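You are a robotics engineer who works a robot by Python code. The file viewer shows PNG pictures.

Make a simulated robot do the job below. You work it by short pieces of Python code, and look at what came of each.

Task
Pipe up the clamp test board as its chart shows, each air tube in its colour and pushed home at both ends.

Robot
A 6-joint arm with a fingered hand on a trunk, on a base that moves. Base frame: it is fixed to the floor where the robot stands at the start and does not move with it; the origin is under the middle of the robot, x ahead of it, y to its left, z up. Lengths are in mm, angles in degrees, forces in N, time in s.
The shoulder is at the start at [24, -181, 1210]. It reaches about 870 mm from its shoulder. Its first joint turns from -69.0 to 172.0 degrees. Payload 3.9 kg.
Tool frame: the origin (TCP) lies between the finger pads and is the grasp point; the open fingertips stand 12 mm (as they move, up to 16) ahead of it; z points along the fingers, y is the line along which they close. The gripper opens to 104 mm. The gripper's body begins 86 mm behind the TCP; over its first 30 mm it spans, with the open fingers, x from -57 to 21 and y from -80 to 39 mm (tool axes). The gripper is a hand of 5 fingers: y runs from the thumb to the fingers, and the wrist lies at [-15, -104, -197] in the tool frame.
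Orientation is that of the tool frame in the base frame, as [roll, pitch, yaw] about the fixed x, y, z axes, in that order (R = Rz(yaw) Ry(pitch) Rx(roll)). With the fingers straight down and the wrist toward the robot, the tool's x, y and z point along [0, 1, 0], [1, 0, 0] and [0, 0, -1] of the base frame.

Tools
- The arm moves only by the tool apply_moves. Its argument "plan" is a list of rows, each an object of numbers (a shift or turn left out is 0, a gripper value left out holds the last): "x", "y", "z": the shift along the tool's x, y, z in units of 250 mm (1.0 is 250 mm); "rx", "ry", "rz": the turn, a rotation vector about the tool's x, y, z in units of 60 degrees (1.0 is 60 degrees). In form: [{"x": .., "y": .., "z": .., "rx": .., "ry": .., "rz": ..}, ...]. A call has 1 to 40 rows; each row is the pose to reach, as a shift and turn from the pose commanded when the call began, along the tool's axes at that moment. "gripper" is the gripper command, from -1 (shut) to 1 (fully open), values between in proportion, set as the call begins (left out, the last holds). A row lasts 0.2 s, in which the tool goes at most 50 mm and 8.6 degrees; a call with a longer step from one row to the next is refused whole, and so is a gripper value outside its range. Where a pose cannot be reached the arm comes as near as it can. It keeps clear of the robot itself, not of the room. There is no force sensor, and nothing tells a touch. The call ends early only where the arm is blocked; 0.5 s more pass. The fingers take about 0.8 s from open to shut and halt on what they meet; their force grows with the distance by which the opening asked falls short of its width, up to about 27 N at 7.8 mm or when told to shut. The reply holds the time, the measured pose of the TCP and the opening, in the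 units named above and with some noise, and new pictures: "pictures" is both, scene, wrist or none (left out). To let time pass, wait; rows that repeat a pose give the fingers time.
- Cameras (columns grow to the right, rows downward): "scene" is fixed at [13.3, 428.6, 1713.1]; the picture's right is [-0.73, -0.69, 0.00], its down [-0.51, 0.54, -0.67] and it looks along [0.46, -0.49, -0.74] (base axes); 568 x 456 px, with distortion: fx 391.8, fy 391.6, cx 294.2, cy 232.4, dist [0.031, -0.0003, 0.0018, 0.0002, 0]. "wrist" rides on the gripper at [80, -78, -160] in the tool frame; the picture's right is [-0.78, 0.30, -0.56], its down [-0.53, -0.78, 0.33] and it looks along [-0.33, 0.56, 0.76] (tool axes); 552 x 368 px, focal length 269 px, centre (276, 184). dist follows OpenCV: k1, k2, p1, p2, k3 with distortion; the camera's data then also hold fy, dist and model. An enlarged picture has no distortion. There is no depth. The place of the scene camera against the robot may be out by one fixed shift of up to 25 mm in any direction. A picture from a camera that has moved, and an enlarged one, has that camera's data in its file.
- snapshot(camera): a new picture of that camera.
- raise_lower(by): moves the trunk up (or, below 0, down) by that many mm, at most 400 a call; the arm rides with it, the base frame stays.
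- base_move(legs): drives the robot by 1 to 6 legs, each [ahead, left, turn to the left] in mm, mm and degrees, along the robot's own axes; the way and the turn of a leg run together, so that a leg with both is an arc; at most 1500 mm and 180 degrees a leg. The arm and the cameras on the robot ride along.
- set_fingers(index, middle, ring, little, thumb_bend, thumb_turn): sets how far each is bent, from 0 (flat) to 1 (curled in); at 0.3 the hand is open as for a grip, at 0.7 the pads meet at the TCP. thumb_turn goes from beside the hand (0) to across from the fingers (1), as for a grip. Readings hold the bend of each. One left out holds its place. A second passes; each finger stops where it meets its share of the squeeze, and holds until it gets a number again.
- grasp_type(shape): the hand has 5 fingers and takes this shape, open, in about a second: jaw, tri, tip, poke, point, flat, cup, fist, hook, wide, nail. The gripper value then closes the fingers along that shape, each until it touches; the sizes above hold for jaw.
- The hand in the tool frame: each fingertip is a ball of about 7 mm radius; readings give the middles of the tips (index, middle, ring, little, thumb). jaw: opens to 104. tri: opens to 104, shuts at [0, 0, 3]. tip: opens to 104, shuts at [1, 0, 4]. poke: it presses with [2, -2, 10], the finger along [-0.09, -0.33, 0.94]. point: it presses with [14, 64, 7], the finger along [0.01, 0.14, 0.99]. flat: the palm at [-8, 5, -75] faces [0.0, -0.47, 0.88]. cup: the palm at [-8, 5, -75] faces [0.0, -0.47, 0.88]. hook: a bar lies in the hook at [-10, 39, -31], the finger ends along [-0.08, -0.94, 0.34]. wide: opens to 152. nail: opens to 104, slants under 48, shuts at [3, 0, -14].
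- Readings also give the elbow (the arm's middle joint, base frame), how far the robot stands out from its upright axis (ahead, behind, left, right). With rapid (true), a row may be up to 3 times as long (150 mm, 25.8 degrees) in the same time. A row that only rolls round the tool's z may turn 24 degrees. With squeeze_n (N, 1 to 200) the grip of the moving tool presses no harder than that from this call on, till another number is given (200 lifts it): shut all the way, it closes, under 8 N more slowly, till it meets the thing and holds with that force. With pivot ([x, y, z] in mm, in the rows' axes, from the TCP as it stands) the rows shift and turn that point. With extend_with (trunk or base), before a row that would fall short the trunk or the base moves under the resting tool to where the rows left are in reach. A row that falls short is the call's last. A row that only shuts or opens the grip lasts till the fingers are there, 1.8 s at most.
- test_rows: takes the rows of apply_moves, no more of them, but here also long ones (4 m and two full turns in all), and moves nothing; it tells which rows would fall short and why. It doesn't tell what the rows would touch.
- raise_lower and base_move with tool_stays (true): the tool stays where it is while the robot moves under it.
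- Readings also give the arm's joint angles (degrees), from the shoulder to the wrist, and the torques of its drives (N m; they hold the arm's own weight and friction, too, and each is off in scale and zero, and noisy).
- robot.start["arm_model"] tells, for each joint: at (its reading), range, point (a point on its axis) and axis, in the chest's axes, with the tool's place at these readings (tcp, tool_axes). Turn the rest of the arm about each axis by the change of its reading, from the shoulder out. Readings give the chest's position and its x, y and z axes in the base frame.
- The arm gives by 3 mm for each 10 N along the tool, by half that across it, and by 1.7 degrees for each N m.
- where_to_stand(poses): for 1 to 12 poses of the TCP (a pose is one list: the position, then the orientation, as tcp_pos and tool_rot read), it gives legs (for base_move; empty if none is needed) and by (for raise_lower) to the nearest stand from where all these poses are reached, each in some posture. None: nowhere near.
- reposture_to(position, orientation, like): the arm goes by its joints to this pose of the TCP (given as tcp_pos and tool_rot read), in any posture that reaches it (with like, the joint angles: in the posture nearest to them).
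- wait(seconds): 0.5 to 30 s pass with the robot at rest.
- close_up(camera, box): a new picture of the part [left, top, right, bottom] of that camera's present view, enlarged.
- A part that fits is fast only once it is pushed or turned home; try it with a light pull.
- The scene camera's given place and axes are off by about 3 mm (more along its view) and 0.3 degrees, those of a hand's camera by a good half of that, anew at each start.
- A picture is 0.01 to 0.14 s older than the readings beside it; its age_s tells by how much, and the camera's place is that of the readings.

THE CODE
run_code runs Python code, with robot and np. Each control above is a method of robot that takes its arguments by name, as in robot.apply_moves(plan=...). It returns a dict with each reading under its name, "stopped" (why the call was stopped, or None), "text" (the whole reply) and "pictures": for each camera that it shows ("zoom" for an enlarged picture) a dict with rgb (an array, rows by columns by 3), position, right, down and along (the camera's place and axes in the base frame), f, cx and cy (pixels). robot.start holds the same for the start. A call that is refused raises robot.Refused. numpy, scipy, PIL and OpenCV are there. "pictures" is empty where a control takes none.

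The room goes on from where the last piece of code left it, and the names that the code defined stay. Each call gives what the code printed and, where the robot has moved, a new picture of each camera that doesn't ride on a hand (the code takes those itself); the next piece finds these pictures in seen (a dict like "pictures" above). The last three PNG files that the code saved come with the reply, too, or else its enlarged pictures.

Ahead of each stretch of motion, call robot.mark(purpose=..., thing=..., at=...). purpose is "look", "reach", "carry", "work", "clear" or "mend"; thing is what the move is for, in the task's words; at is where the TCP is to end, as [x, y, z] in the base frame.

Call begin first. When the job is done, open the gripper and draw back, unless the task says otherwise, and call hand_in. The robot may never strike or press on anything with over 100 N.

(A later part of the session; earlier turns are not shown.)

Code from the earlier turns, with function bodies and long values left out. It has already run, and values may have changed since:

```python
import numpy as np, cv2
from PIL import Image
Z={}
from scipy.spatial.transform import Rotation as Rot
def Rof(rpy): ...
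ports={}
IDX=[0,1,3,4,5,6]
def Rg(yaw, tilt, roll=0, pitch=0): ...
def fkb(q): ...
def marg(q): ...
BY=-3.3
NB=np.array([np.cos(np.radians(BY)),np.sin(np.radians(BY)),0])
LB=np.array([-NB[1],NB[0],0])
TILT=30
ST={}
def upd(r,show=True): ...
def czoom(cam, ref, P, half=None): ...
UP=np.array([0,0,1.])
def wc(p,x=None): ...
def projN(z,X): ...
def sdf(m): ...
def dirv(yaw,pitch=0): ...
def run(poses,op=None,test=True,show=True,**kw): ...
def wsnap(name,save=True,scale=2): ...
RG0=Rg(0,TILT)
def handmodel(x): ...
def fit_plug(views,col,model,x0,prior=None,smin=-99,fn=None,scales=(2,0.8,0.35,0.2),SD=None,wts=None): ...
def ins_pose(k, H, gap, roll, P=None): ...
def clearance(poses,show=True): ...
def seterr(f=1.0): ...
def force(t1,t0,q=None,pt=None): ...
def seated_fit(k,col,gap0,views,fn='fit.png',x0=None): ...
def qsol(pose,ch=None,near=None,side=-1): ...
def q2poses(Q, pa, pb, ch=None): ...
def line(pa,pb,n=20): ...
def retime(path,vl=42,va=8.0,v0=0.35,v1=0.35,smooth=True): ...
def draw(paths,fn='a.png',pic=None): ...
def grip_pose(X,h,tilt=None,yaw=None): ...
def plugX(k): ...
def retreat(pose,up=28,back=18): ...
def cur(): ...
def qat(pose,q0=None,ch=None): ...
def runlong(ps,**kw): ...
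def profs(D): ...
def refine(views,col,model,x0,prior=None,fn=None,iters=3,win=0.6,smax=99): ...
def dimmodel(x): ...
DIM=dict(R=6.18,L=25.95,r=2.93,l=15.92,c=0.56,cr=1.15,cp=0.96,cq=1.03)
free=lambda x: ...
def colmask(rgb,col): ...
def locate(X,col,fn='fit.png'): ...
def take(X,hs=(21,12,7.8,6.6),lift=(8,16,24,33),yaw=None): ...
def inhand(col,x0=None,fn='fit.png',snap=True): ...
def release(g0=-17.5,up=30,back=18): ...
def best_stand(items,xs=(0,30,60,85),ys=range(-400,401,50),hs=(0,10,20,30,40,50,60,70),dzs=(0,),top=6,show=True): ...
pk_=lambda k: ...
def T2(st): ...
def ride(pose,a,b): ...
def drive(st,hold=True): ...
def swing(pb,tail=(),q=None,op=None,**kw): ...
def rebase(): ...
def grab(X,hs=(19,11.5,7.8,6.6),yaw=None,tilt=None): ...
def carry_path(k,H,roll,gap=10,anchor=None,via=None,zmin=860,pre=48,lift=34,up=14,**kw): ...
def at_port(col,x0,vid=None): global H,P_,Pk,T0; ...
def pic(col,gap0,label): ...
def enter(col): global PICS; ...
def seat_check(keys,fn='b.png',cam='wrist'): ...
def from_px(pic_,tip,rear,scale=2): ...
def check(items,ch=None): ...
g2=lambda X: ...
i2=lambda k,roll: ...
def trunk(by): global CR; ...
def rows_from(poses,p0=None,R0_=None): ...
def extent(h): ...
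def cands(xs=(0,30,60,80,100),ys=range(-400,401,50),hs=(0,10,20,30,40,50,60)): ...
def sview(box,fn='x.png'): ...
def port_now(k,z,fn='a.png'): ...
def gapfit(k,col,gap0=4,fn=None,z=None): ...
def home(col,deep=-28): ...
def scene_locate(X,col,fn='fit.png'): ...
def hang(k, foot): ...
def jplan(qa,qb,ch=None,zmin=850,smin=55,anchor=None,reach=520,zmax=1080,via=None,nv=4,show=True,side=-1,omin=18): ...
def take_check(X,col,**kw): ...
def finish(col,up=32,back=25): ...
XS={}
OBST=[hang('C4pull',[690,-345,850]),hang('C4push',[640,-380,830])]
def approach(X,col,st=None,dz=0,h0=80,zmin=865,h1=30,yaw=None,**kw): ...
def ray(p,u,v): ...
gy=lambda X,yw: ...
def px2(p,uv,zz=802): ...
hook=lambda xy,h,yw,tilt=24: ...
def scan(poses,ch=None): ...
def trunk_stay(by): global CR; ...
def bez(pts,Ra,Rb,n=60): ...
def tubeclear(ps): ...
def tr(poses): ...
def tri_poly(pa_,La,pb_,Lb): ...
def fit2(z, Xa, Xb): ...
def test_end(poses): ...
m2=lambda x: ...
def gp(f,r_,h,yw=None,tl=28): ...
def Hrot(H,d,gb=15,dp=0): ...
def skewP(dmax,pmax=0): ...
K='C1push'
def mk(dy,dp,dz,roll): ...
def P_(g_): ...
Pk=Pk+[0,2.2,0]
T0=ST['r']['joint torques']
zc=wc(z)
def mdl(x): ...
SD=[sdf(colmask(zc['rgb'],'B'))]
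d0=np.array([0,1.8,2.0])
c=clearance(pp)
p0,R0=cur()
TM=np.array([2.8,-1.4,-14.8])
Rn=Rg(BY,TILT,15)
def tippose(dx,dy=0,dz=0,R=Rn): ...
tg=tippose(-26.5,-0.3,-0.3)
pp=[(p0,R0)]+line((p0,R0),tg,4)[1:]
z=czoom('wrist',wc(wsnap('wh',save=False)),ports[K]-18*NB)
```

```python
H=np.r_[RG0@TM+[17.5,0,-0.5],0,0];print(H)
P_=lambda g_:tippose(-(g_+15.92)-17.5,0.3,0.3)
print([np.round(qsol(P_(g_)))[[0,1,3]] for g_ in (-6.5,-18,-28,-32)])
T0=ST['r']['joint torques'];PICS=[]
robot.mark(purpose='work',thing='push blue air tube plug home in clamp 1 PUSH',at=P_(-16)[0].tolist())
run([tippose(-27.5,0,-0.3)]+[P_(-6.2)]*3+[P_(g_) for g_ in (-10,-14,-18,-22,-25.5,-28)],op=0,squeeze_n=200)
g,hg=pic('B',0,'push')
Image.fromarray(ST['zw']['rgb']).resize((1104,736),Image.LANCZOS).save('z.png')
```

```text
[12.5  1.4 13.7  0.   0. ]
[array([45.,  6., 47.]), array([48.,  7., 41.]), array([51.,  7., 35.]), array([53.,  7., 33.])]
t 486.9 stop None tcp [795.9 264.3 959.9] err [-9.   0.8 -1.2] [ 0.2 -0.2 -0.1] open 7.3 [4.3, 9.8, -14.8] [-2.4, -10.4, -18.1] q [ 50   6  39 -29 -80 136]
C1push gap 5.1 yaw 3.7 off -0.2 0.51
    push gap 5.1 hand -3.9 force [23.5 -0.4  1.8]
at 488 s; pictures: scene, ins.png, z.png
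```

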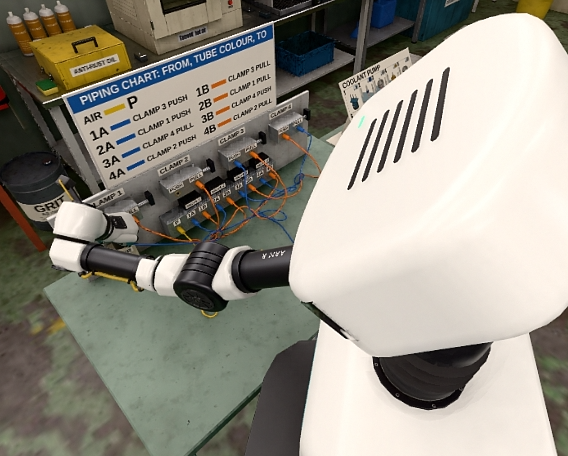

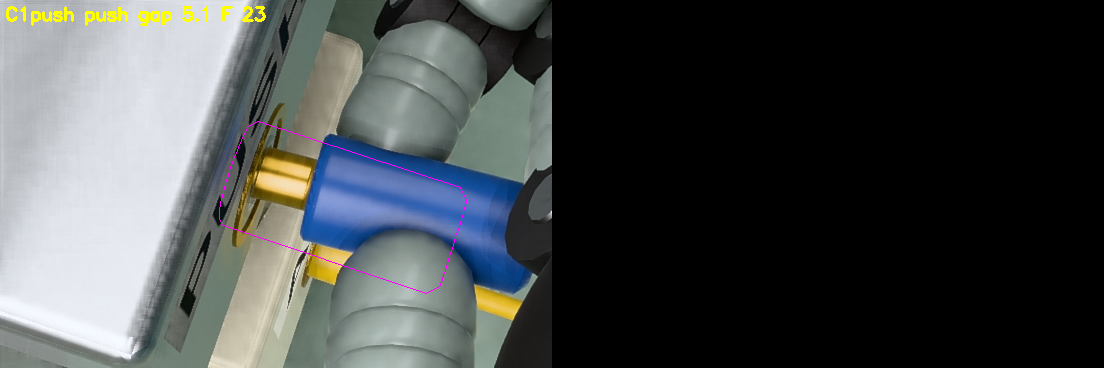

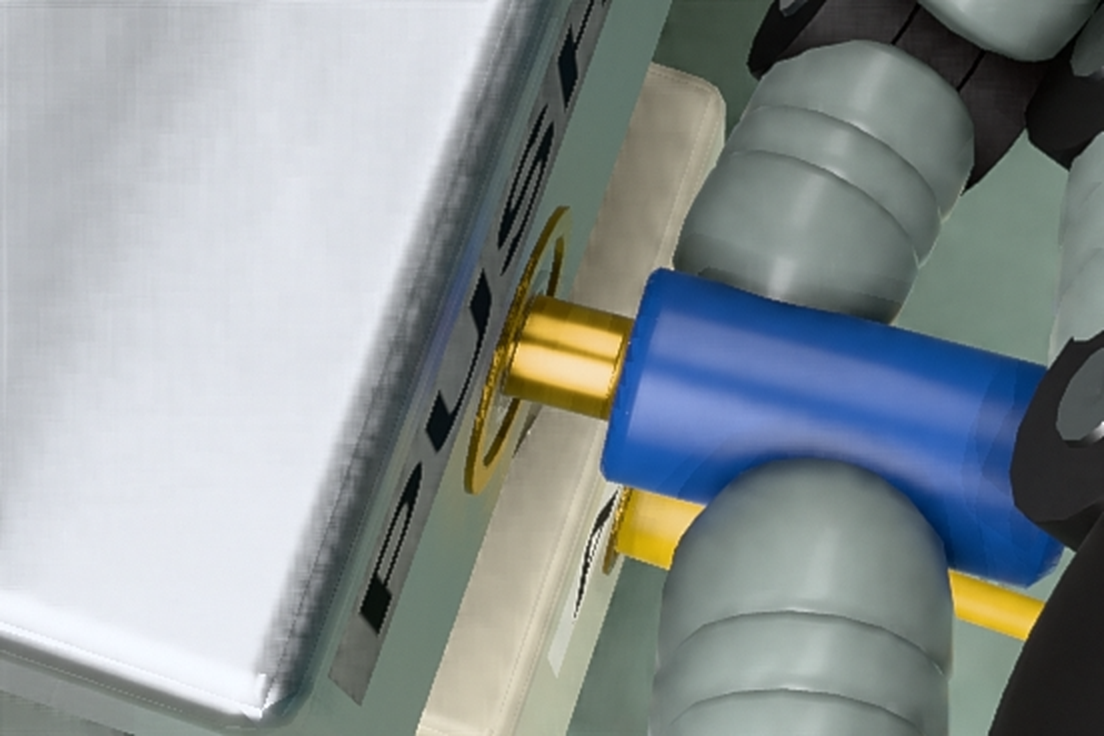

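```python
zc=ST['zw']
def mdl(x): return x[:3],dirv(x[3],x[4]),dict(DIM,l=3)
SD=[sdf(colmask(zc['rgb'],'B'))]
for z0,p0_ in ((0,0),(-1,6),(1,-5)):
    x0=np.r_[ports[K]-5.3*NB+[0,-0.5,z0],BY+4,p0_]
    x,g=fit_plug([zc],'B',mdl,x0,SD=SD,scales=(.5,.25))
    x,rms=refine([zc],'B',mdl,x,prior=lambda x:np.array([(x[2]-975+5*np.sin(np.radians(x[4])))/1.5,x[4]/40]),fn='fit.png',iters=5)
    print(x[:3]-ports[K],x[3]-BY,x[4],g,rms,refine.n)
pt,Rt=np.array(ST['r']['tcp_pos']),Rof(ST['r']['tool_rot'])
print('tips cam',[ST['p']+ST['R']@t-ports[K] for t in ST['tips'][[0,4]]],'tcp',[pt+Rt@t-ports[K] for t in ST['tips'][[0,4]]])
print(ST['r']['chest position'],ST['r']['chest axes'],ST['r']['robot x, y, heading'],ST['r']['bend'])
```

```text
[-5.  -0.3  0. ] 4.090930238699929 2.7591415793974337 0.5277777777777778 0.04947115924564435 [75]
[-5.  -0.2  0.7] 4.669680101662832 5.633621933200487 0.5277777777777778 0.04802550133832973 [72]
[-5.  -0.3  0.1] 4.103367598601544 2.8311452296912307 0.5347222222222222 0.049560947548054866 [75]
tips cam [array([-12.8, -10.1,  -2.5]), array([-19.4,   9.9,   2.4])] tcp [array([-13.6,  -9.8,  -3.1]), array([-20.2,  10.1,   1.7])]
[12.7, 259.5, 1338.5] [[0.8488, 0.5287, 0.0011], [-0.5287, 0.8488, -0.0003], [-0.0011, -0.0004, 1.0]] [42.9, 276.8, 31.6] [0.75, 1.0, 1.0, 1.0, 1.0, 1.0]
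at 488 s; pictures: fit.png
```

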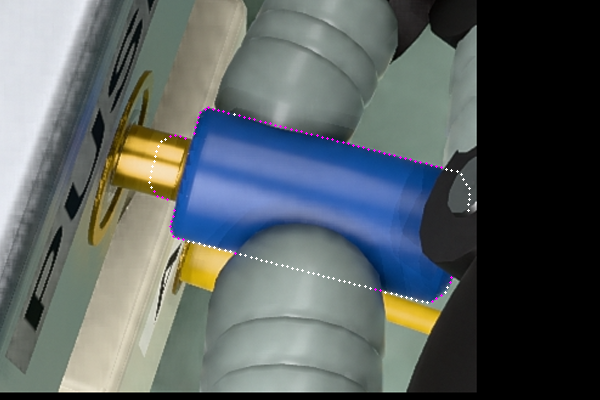

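```python
Rk=Rot.from_euler('z',-5,degrees=True).as_matrix()@Rn
Rk2=Rot.from_euler('z',-2.5,degrees=True).as_matrix()@Rn
pp=[tippose(-4.5,1.0,0.8,Rk2),tippose(-3,1.8,1.2,Rk),tippose(-1.4,1.8,1.2,Rk)]
print([np.round(qsol(p)) for p in pp]);print(tr(pp))
rows=rows_from(pp,ST['cp'],ST['cR']);r=upd(robot.apply_moves(plan=rows),False);ST['cp'],ST['cR']=pp[-1][0].copy(),pp[-1][1].copy();print(r['stopped'],r['tcp_pos'],ST['cp'],r['fingertips'])
g,hg=pic('B',0,'push more')
Image.fromarray(ST['zw']['rgb']).resize((1104,736),Image.LANCZOS).save('z.png')
```

```text
[array([ 55.,   7.,   0.,  27., -30., -76., 141.]), array([ 59.,   7.,   0.,  21., -31., -75., 145.]), array([ 60.,   7.,   0.,  19., -32., -74., 145.])]
every row is in reach
None [802.2, 265.0, 960.0] [809.1 264.4 962. ] [[4.3, 9.8, -14.8], [-9.6, -3.4, -57.8], [-24.9, -5.1, -65.2], [-36.8, -5.2, -70.0], [-2.4, -10.4, -18.1]]
C1push gap -0.8 yaw 0.8 off 1.5 0.52
    push more gap -0.8 hand -9.4 force [19.4  0.1  0.3]
at 489 s; pictures: scene, ins.png, z.png
```

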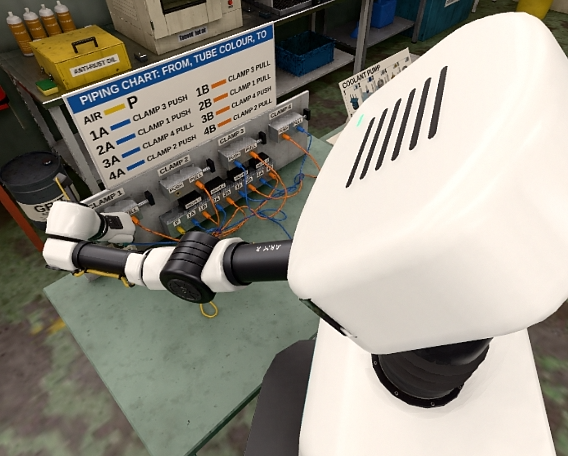

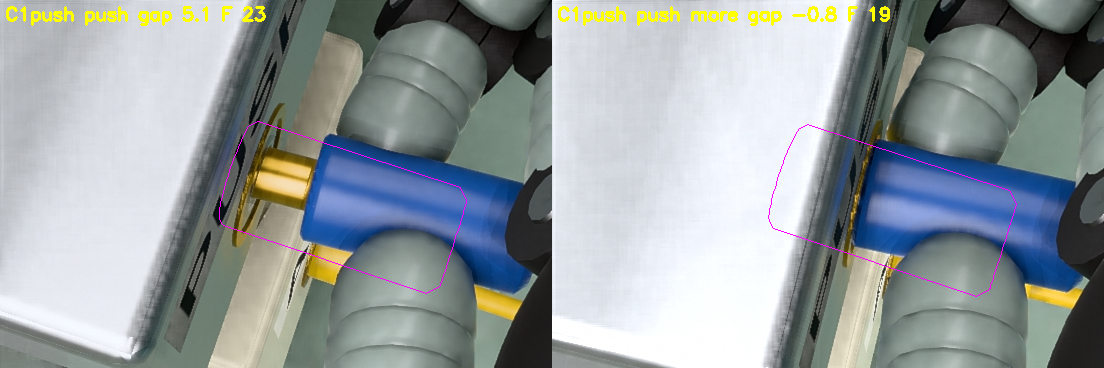

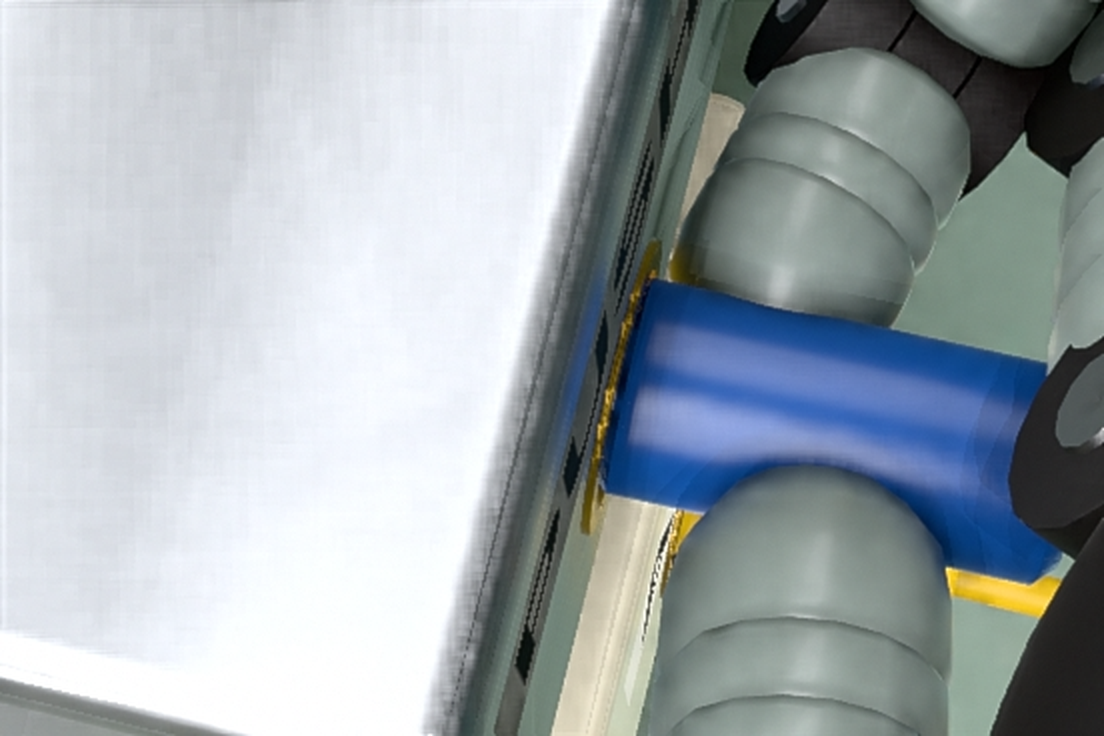

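```python
P_=lambda g_:tippose(-(g_+15.92)-17.5,1.2,0.8,Rk2)
G0=-22.8
run([P_(-27.5),P_(G0),P_(G0+4.2)]);g,hg=pic('B',0,'pull')
Image.fromarray(ST['zw']['rgb']).resize((1104,736),Image.LANCZOS).save('z.png')
```

```text
t 489.5 stop None tcp [798.7 264.2 961. ] err [ 3.1 -0.4 -0.6] [ 0.  -0.2 -0.3] open 5.2 [4.1, 9.2, -13.2] [0.0, -10.5, -17.3] q [ 50   6  38 -30 -82 139]
C1push gap -0.9 yaw 1.1 off 1.0 0.54
    pull gap -0.9 hand -7.1 force [-3.7  1.1  3. ]
at 490 s; pictures: scene, ins.png, z.png
```

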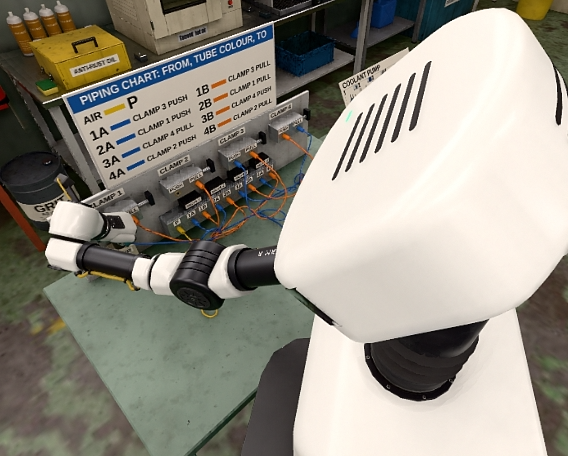

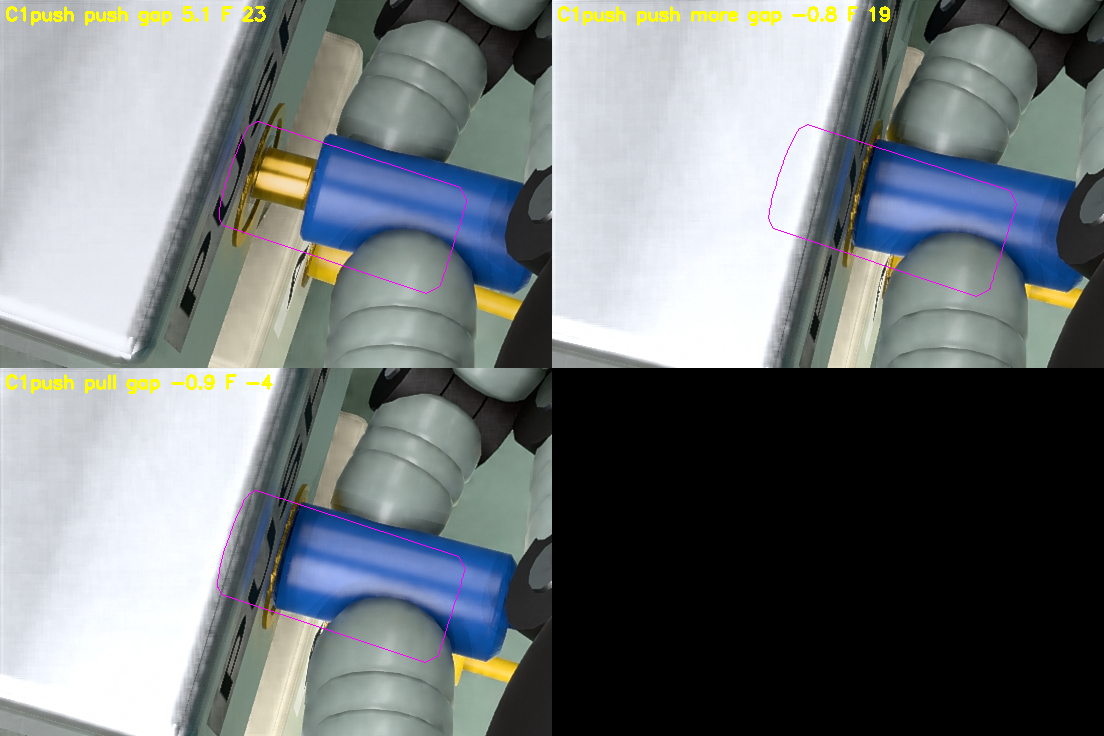

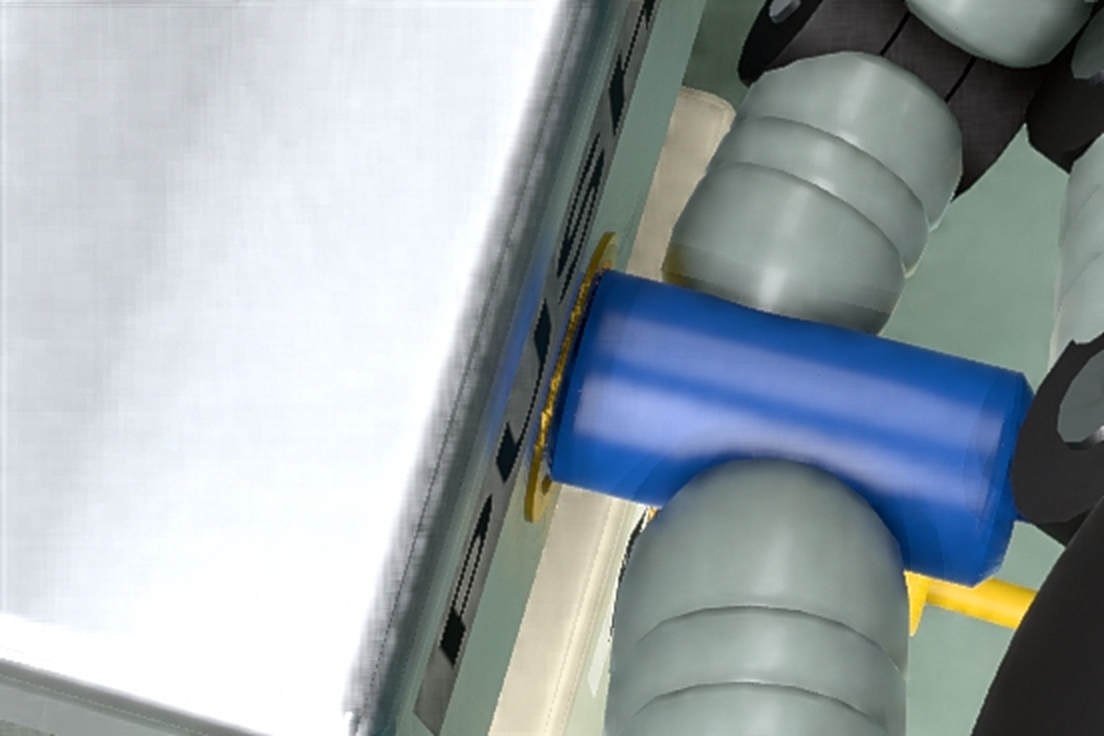

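```python
release(G0+2.0,32,32);seat_check([K,'C1pull']);Image.fromarray(Z['wh']['rgb']).resize((1104,736),Image.LANCZOS).save('w.png')
sview([80,150,320,342],'x.png')
```

```text
t 491.0 stop None tcp [766.7 261.  994.2] err [1.5 2.  1.7] [ 0.  -0.2 -0.2] open 24.9 [2.0, 18.6, -14.0] [3.7, -20.0, -15.0] q [ 43   5  58 -30 -93 134]
C1push gap -0.2 yaw 0.4 off 1.4 0.68
C1pull gap 0.1 yaw -0.8 off 1.4 0.84
x (453, 568, 3) 926.5 504.5 194.8
at 491 s; pictures: scene, b.png, w.png, x.png
```

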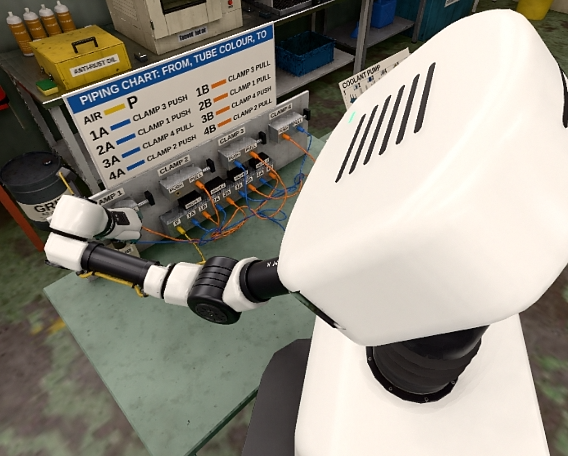

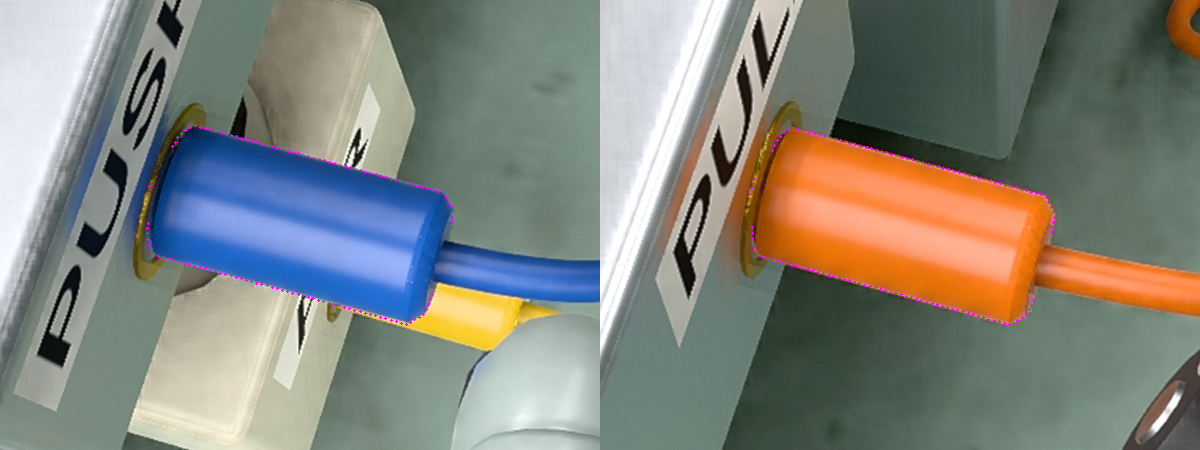

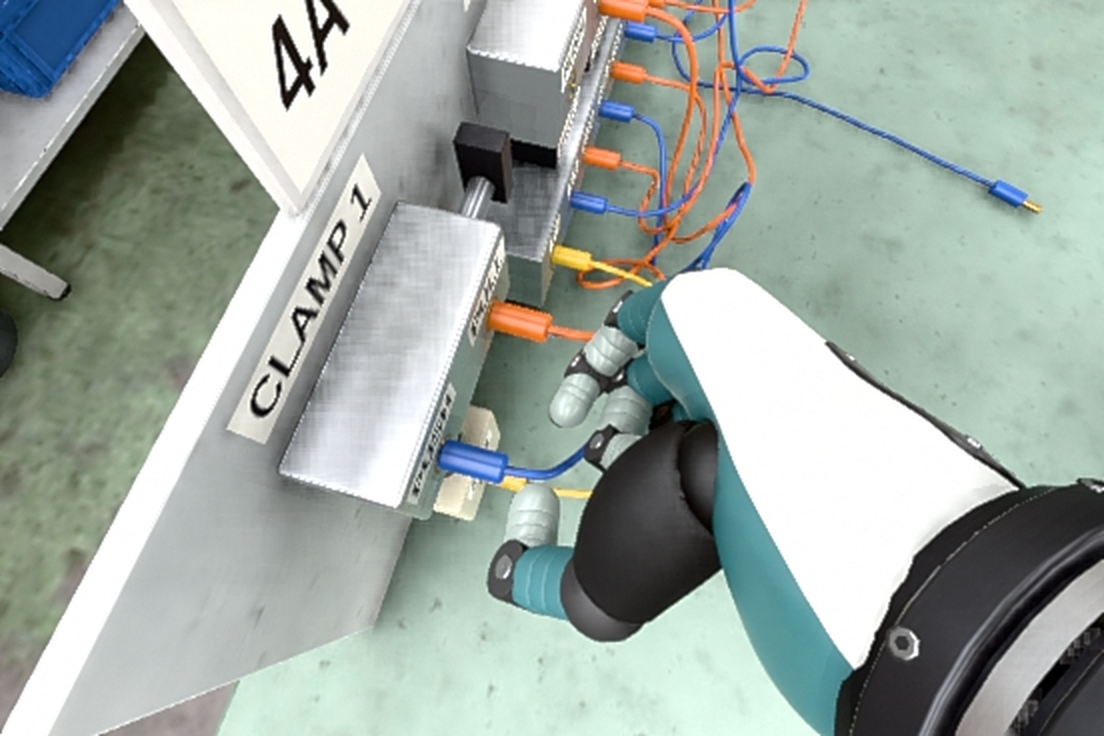

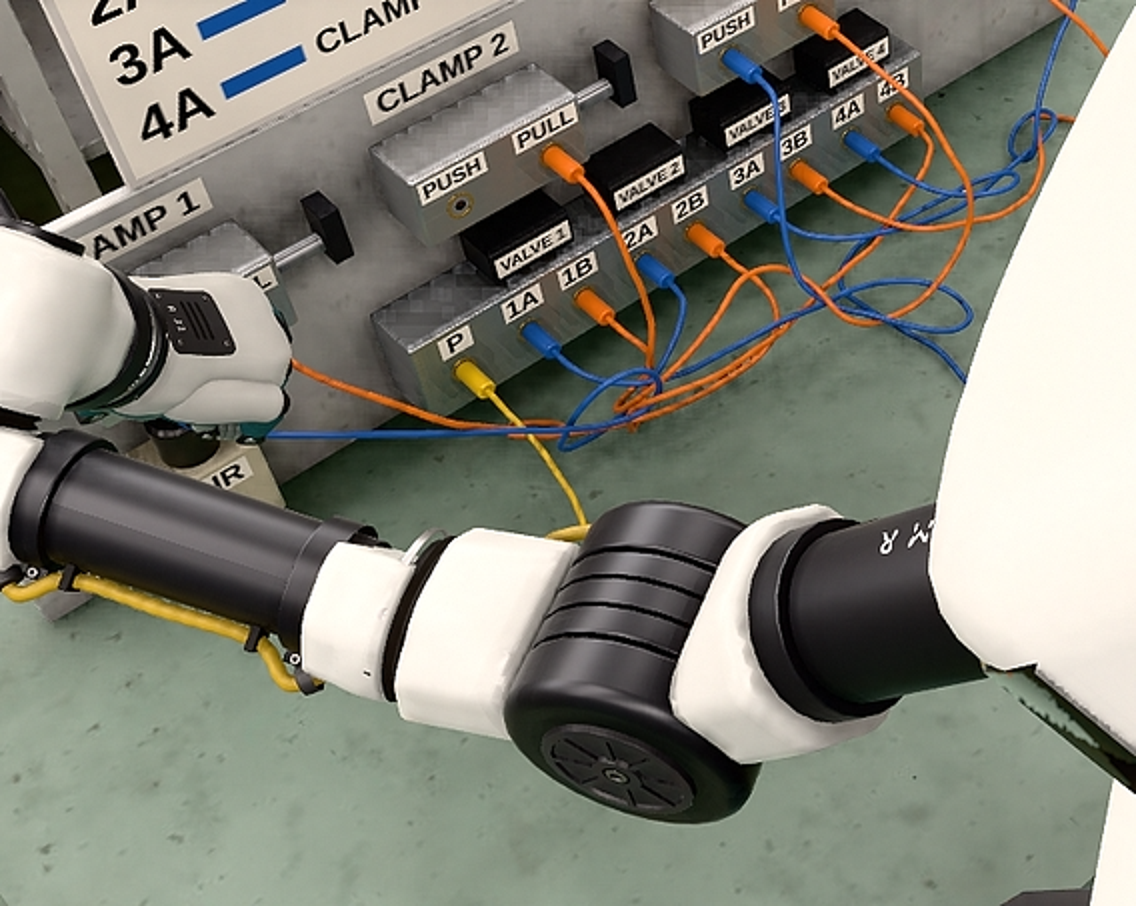

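```python
ww=wc(Z['wh'])
X=from_px(ww,(1040,209),(992,186));print(X)
X=locate(X,'B');
sv=sview([80,150,320,342],'x.png')
z=czoom('wrist',wc(Z['wh']),np.array([640,-40,820]),half=80);Image.fromarray(z['rgb']).resize((1104,736),Image.LANCZOS).save('z.png');zw3=wc(z)
```

```text
[424.5 -84.  806.4 159.3   0. ]
plug [424.2 -82.4 806.7 156.3  -0.2] g 0.92 rms 0.060 [216] moved [-0.3  1.7  0.3 -3.  -0.2]
x (453, 568, 3) 926.5 504.5 194.8
at 491 s; pictures: fit.png, x.png, z.png
```

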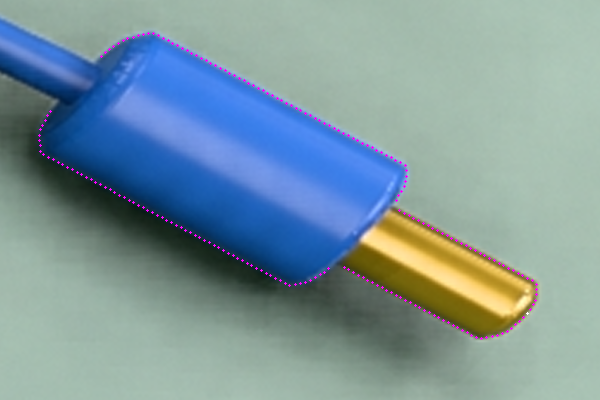

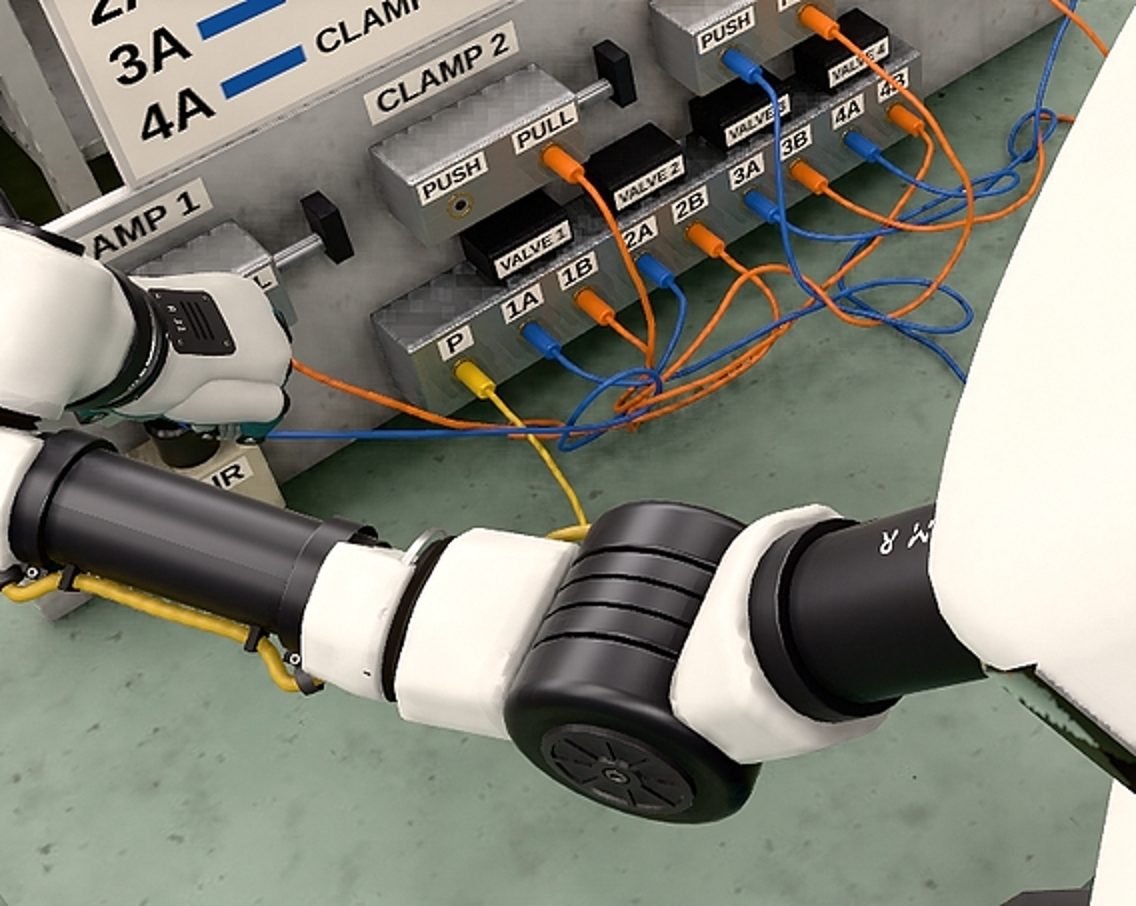

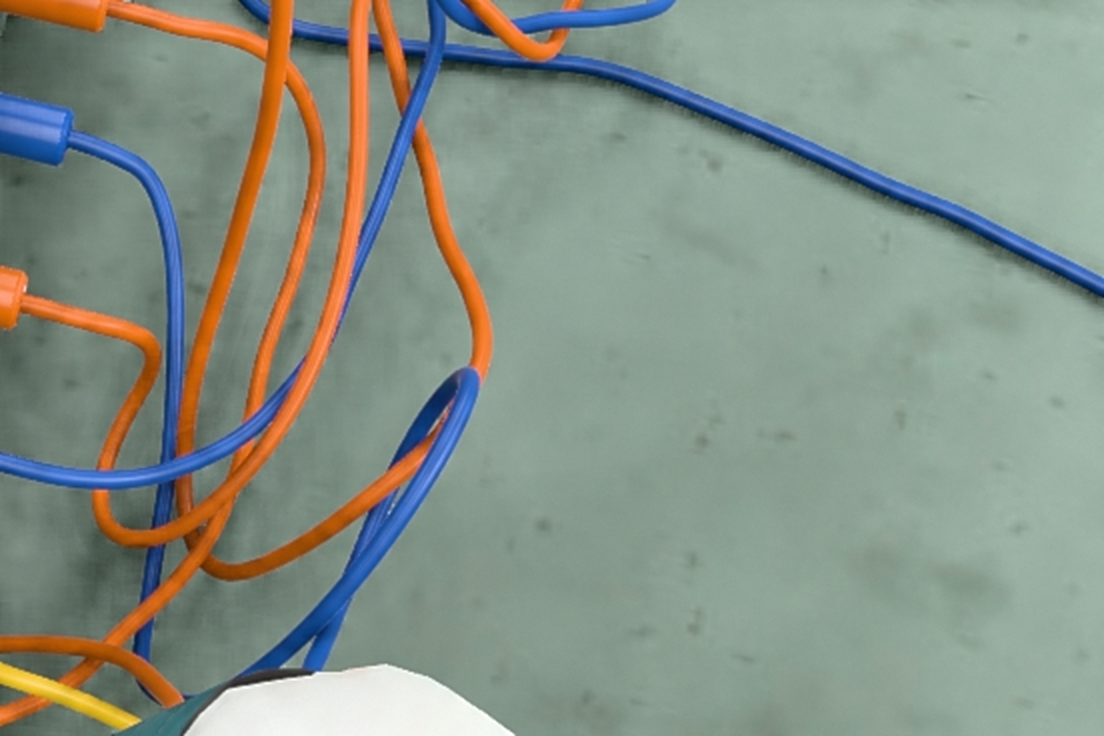

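```python
La=[(250,675),(320,610),(400,520),(455,430),(470,378),(430,420),(370,540),(315,665)]
Lb1=[(270,436),(400,435),(520,430),(580,425),(620,412),(650,395),(660,380),(640,371),(600,385),(570,420),(562,445)]
print(np.round(tri_poly(zw3,La,sv,Lb1)))
# O3 strand
La=[(285,10),(255,170),(200,350),(180,470),(215,572),(330,530),(440,430),(485,340),(425,150)]
Lb=[(583,177),(610,215),(640,290),(652,360),(640,410),(630,428),(650,420),(700,395),(760,350),(800,305),(870,245)]
print(np.round(tri_poly(zw3,La,sv,Lb)))
```

```text
[[708.  96. 876.   0.]
 [696.  75. 871.   0.]
 [684.  54. 875.   0.]
 [677.  35. 881.   0.]
 [678.  30. 892.   0.]
 [686.  47. 898.   0.]
 [688.  57. 872.   0.]
 [695.  87. 871.   0.]]
[[ 719. -138.  820.    0.]
 [ 718.  -94.  809.    0.]
 [ 727.   -1.  848.    0.]
 [ 722.   -5.  800.    0.]
 [ 711.   35.  821.    3.]
 [ 691.   36.  845.    0.]
 [ 680.   37.  883.    0.]
 [ 669.   -4.  864.    0.]
 [ 701.   14.  927.    0.]]
at 491 s; pictures: none, as the robot has not moved
```

```python
def poly(L,step=18):
    L=np.array(L,float);c=np.r_[0,np.cumsum(np.linalg.norm(np.diff(L,axis=0),axis=1))];t=np.linspace(0,c[-1],int(c[-1]/step)+2);return np.stack([np.interp(t,c,L[:,i]) for i in range(3)],1)
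OBST.append(poly([(779,261,975),(750,255,970),(730,200,928),(712,130,890),(700,85,873),(684,54,875),(678,30,892),(686,47,898),(695,87,871)]))
OBST[2]=poly([(768,-2,975),(735,0,955),(715,10,900),(711,35,821),(685,36,860),(672,0,865),(665,-80,830)])
XS['B3a']=X.copy()
Hn=np.array([12.6,1.5,13.8,1.4,3.3])
for nm,p in [('pick',grip_pose(X,7)),('above',grip_pose(X,80))]+[('ins%d %d'%(r_,g_),ins_pose('C2push',Hn,g_,r_)) for r_ in (12,15) for g_ in (10,-28)]:
    q=qsol(p);print(nm,np.round(q[IDX]),marg(q))
g=lambda h:grip_pose(X,h)
ps=swing(g(80),[g(28)],zmin=865,omin=40);tubeclear(ps);print(tr(ps[:40]))
print([np.round(p).astype(int).tolist() for p,R in ps])
```

```text
pick [-14.  57.  48. 118. -81. -82.] 34.04349115681423
above [-39.  76.  65. 146. -69. -83.] 17.54966233193437
ins12 10 [ 27.  28.  71.  -8. -91. 125.] 23.722180872254
ins12 -28 [ 36.  27.  56. -11. -84. 123.] 30.736526828001203
ins15 10 [ 26.  29.  73.  -4. -91. 126.] 23.73943825831806
ins15 -28 [ 35.  28.  58.  -7. -84. 123.] 30.53217210740577
jplan cost 72 marg 11 sv 0.17 tubes 34 TCP [[765, 259, 992], [689, 193, 995], [621, 121, 964], [554, 51, 929], [492, -18, 896]]
27
clear board/table {'cam': (78, 182), 'stalk': (120, 170), 'body': (86, 47), 'thumbbase': (77, 51), 'knuck': (67, 35), 'wrist': (142, 119), 'little': (94, 21), 'ring': (76, 21), 'mid': (61, 26)}
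tubes {'cam': 204, 'stalk': 192, 'body': 50, 'thumbbase': 80, 'knuck': 47, 'wrist': 113, 'little': 43, 'ring': 45, 'mid': 36, 'tips': 14, 'pin': 52}
every row is in reach
[[759, 252, 993], [746, 240, 995], [728, 226, 996], [712, 214, 997], [699, 203, 996], [688, 192, 994], [679, 182, 992], [671, 172, 988], [662, 163, 984], [654, 154, 980], [645, 145, 976], [636, 136, 972], [627, 127, 967], [616, 117, 962], [605, 106, 957], [594, 95, 951], [581, 81, 944], [568, 66, 937], [553, 50, 929], [537, 32, 920], [519, 12, 910], [499, -11, 899], [476, -36, 887], [452, -64, 874], [436, -86, 857], [436, -86, 829], [436, -86, 814]]
at 491 s; pictures: scene
```

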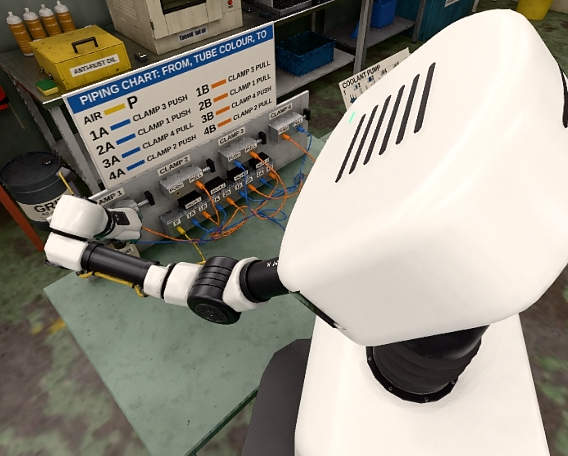

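```python
robot.mark(purpose='reach',thing='blue air tube plug (tube from 4A)',at=grip_pose(X,7)[0].tolist())
runlong(ps)
X=locate(X,'B');Image.fromarray(Z['wh']['rgb']).resize((1104,736),Image.LANCZOS).save('w.png');print('err',ST['p']-ST['cp']);rebase()
sview([80,150,320,342],'x.png')
```

```text
t 497.5 stop None tcp [437.8 -85.6 810.9] err [ 2.3  0.9 -3.4] [ 0.3 -0.2  0.2] open 24.9 [2.0, 18.6, -14.0] [3.7, -20.0, -15.0] q [-22  62  56 126 -76 -80]
plug [423.9 -85.3 806.7 156.   -0.2] g 0.82 rms 0.035 [125] moved [-0.3 -2.9  0.  -0.3 -0. ]
err [ 1.2  0.4 -3.9]
x (453, 568, 3) 926.5 504.5 194.8
at 498 s; pictures: scene, fit.png, w.png, x.png
```

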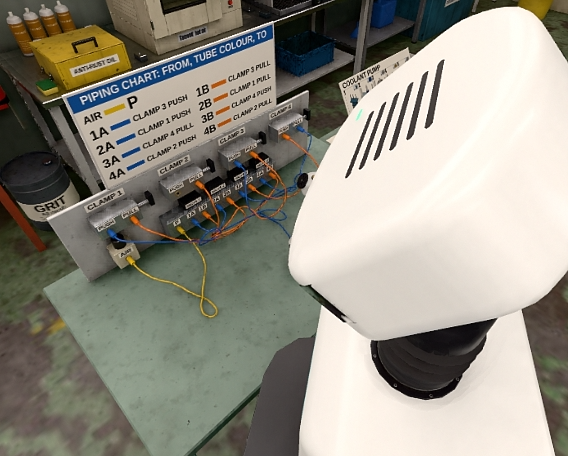

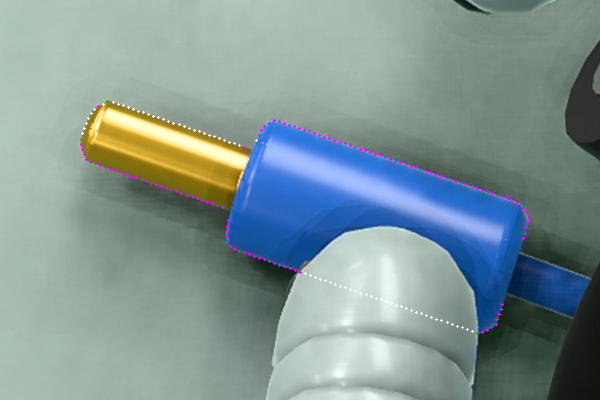

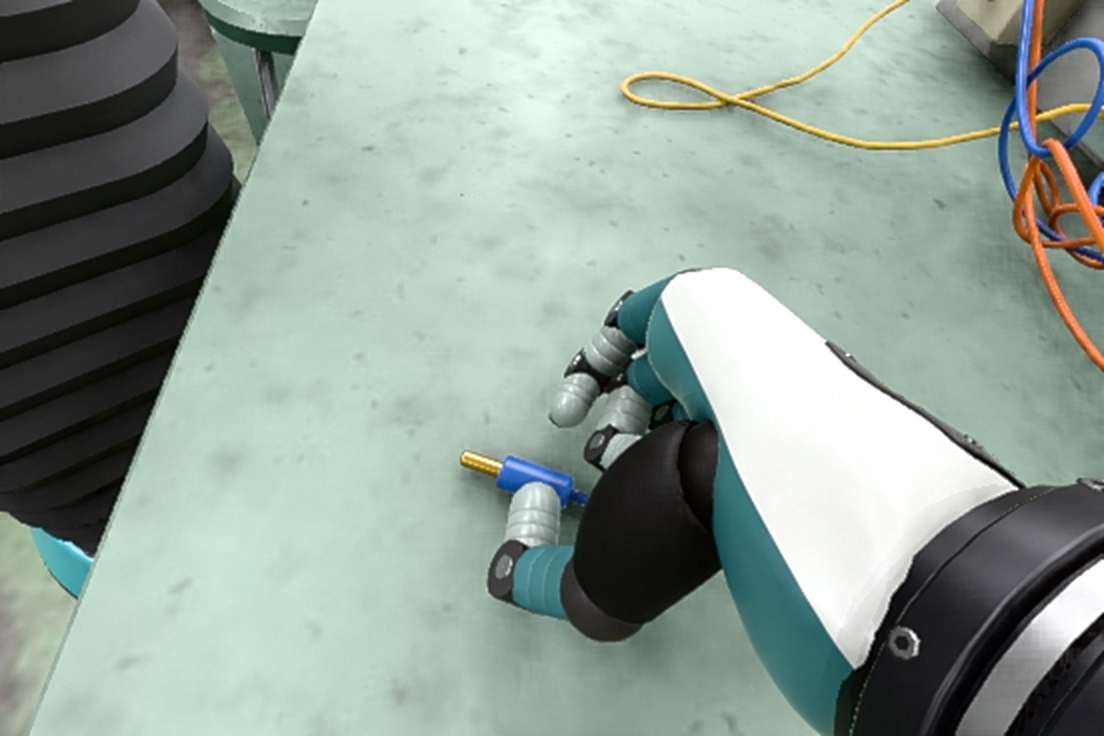

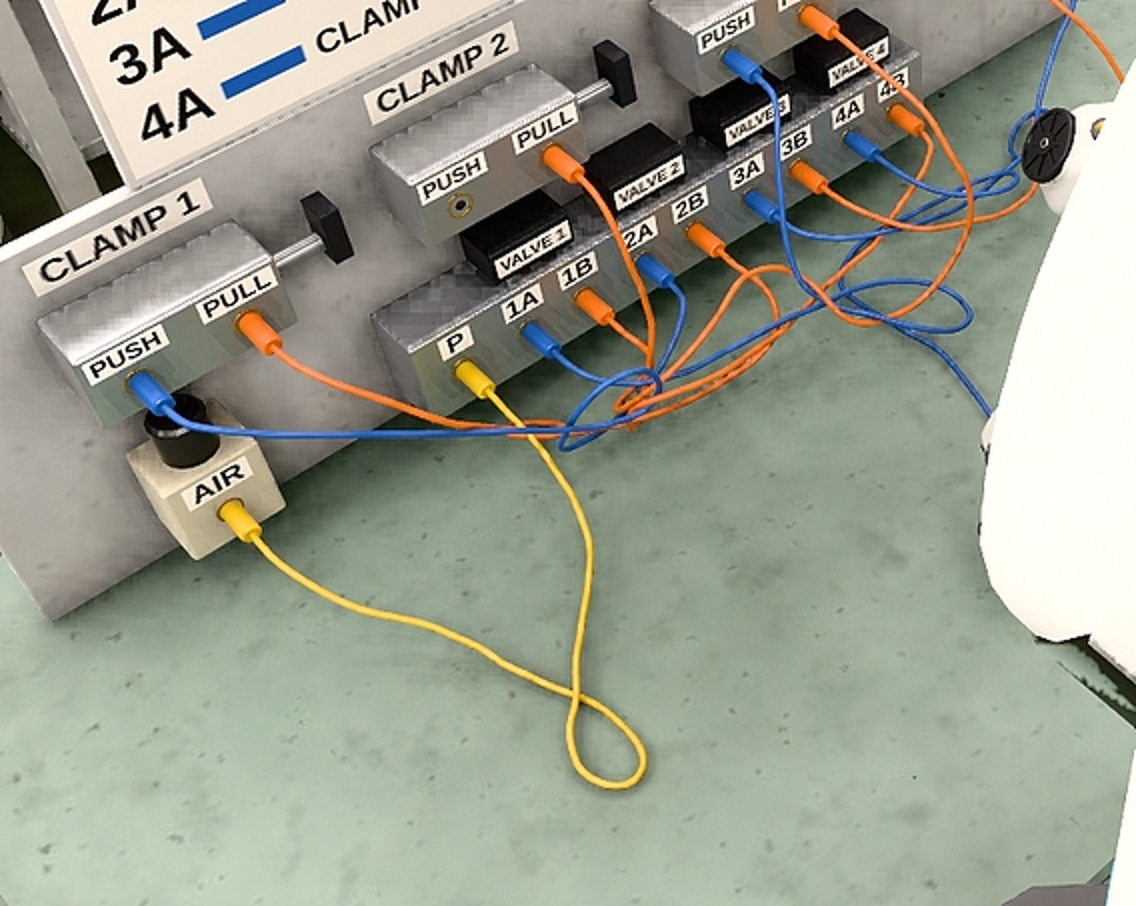

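```python
H1=take_check(X,'B',hs=(17,11,7.6,6.4));print(H1)
Image.fromarray(Z['wh']['rgb']).resize((1104,736),Image.LANCZOS).save('w.png')
K='C2push';ROLL=14
ps=carry_path(K,H1,ROLL,pre=55,up=8,omin=40);tubeclear(ps);print(tr(ps[:40]))
print([np.round(p).astype(int).tolist() for p,R in ps])
```

```text
t 498.8 stop None tcp [435.8 -89.8 793.1] err [ 0.6 -0.4  0.4] [-0.3 -0.2 -0. ] open 24.9 [2.0, 18.6, -14.0] [3.7, -20.0, -15.0] q [-17  59  51 120 -79 -81]
t 500.2 stop None tcp [436.1 -89.3 793.5] err [0.9 0.1 0.8] [-0.3 -0.2 -0. ] open 8.0 [4.5, 5.9, -13.1] [1.7, -17.7, -15.4] q [-17  59  51 120 -79 -81]
in hand [14.3, 6.7, 12.2, 2.5, 0.1] g 0.84 rms 0.036 [132] tip [30.3  7.4 12.2] off tips [ 1.3  0.1 -1.7]
err [ 3.9 -0.2  1.6]
[14.3  6.4 12.5  3.5  3.1]
jplan cost 44 marg 13 sv 0.20 tubes 39 TCP [[435, -89, 827], [467, -52, 881], [520, -18, 910], [585, 9, 928], [651, 36, 948]]
33
clear board/table {'cam': (64, 167), 'stalk': (105, 155), 'body': (65, 32), 'thumbbase': (52, 37), 'knuck': (56, 21), 'wrist': (126, 105), 'little': (90, 6), 'ring': (72, 6), 'mid': (57, 12)}
tubes {'cam': 161, 'stalk': 181, 'body': 39, 'thumbbase': 83, 'knuck': 33, 'wrist': 97, 'little': 39, 'ring': 35, 'mid': 20, 'tips': 38, 'pin': 54}
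every row is in reach
[[435, -89, 800], [435, -89, 808], [435, -89, 818], [439, -83, 834], [448, -70, 853], [459, -58, 871], [471, -49, 885], [484, -40, 894], [496, -32, 901], [509, -24, 906], [521, -18, 911], [532, -12, 914], [544, -7, 918], [555, -3, 921], [565, 2, 923], [576, 6, 926], [586, 10, 929], [596, 14, 931], [606, 18, 934], [616, 22, 937], [626, 26, 940], [635, 30, 943], [645, 34, 946], [654, 38, 949], [664, 41, 952], [673, 45, 954], [683, 49, 957], [692, 53, 961], [700, 57, 964], [708, 61, 969], [730, 62, 965], [750, 61, 962], [756, 61, 962]]
at 500 s; pictures: scene, fit.png, w.png
```

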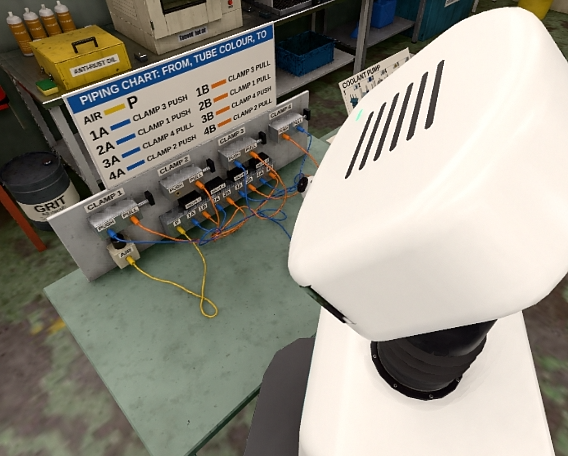

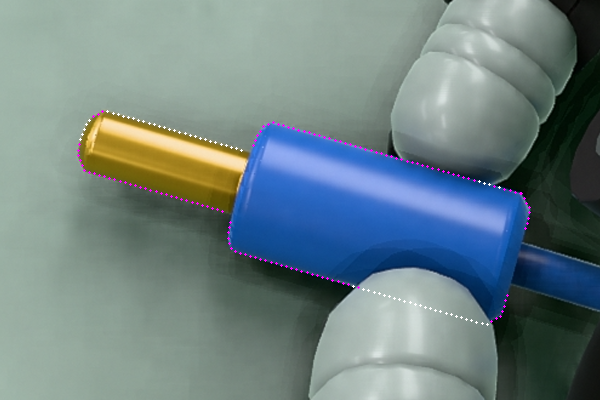

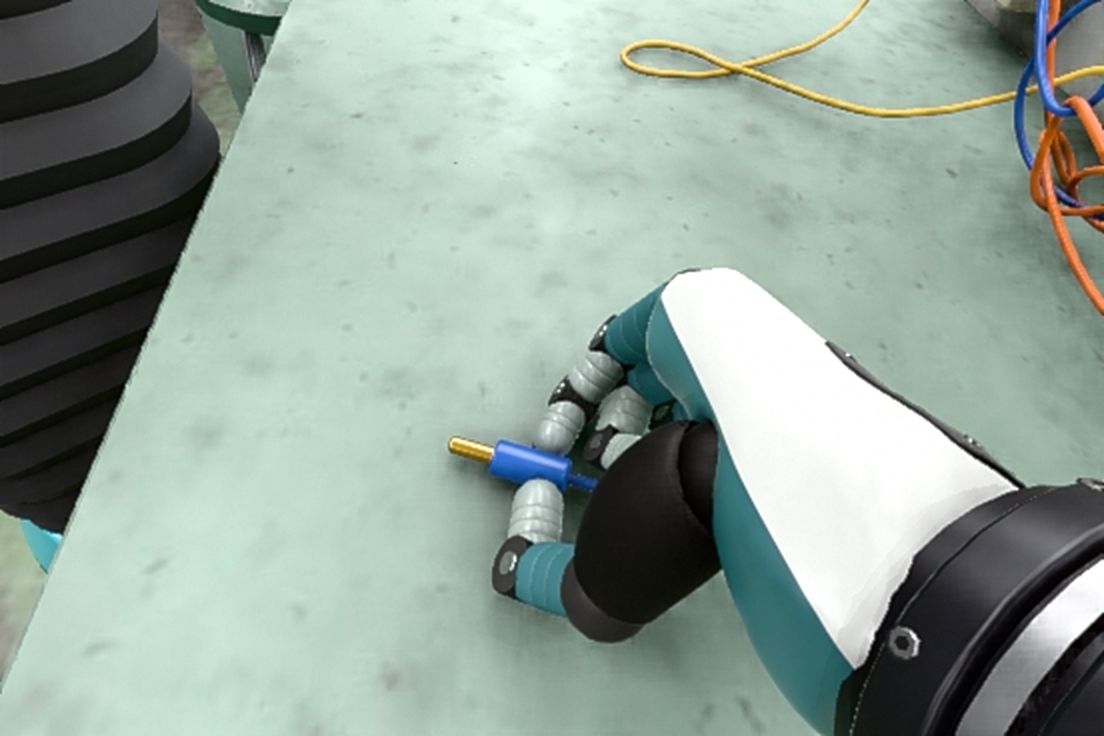

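```python
robot.mark(purpose='carry',thing='blue air tube from 4A to clamp 2 PUSH',at=ps[-1][0].tolist())
runlong(ps);at_port('B',H1);print(ST['r']['tcp_pos'],ST['p'])
z=czoom('wrist',wc(Z['wh']),ports[K]-12*NB);Image.fromarray(z['rgb']).resize((1104,736),Image.LANCZOS).save('z.png')
zc=wc(z);F,a,_=handmodel(H);print(projN(zc,np.array([ports[K],ports[K]+8*LB,ports[K]-8*LB,ST['p']+ST['R']@(F+16*a)]))*1104/z['rgb'].shape[1],Pk-ports[K])
Image.open('fit.png').save('fit.png');Image.open('w.png').save('w.png')
```

```text
t 507.5 stop None tcp [757.9  61.2 964.1] err [2.3 0.5 1.9] [-0.2 -0.1  0.1] open 7.1 [4.3, 7.1, -13.1] [1.7, -15.2, -14.2] q [ 27  28  72  -7 -93 127]
in hand [14.7, 5.8, 13.6, 7.3, 11.9] g 0.59 rms 0.058 [122] tip [30.2  7.8 16.9] off tips [ 1.9 -0.4 -3.3]
port C2push score 0.80 across 0.39
err [1.6 1.6 0.9]
[757.9, 61.2, 964.1] [757.2  62.3 963.1]
[[350.8 308.7]
 [301.6 442.4]
 [398.5 178.9]
 [475.  353.4]] [ 0.   0.4 -0.1]
at 508 s; pictures: scene, z.png, fit.png, w.png
```

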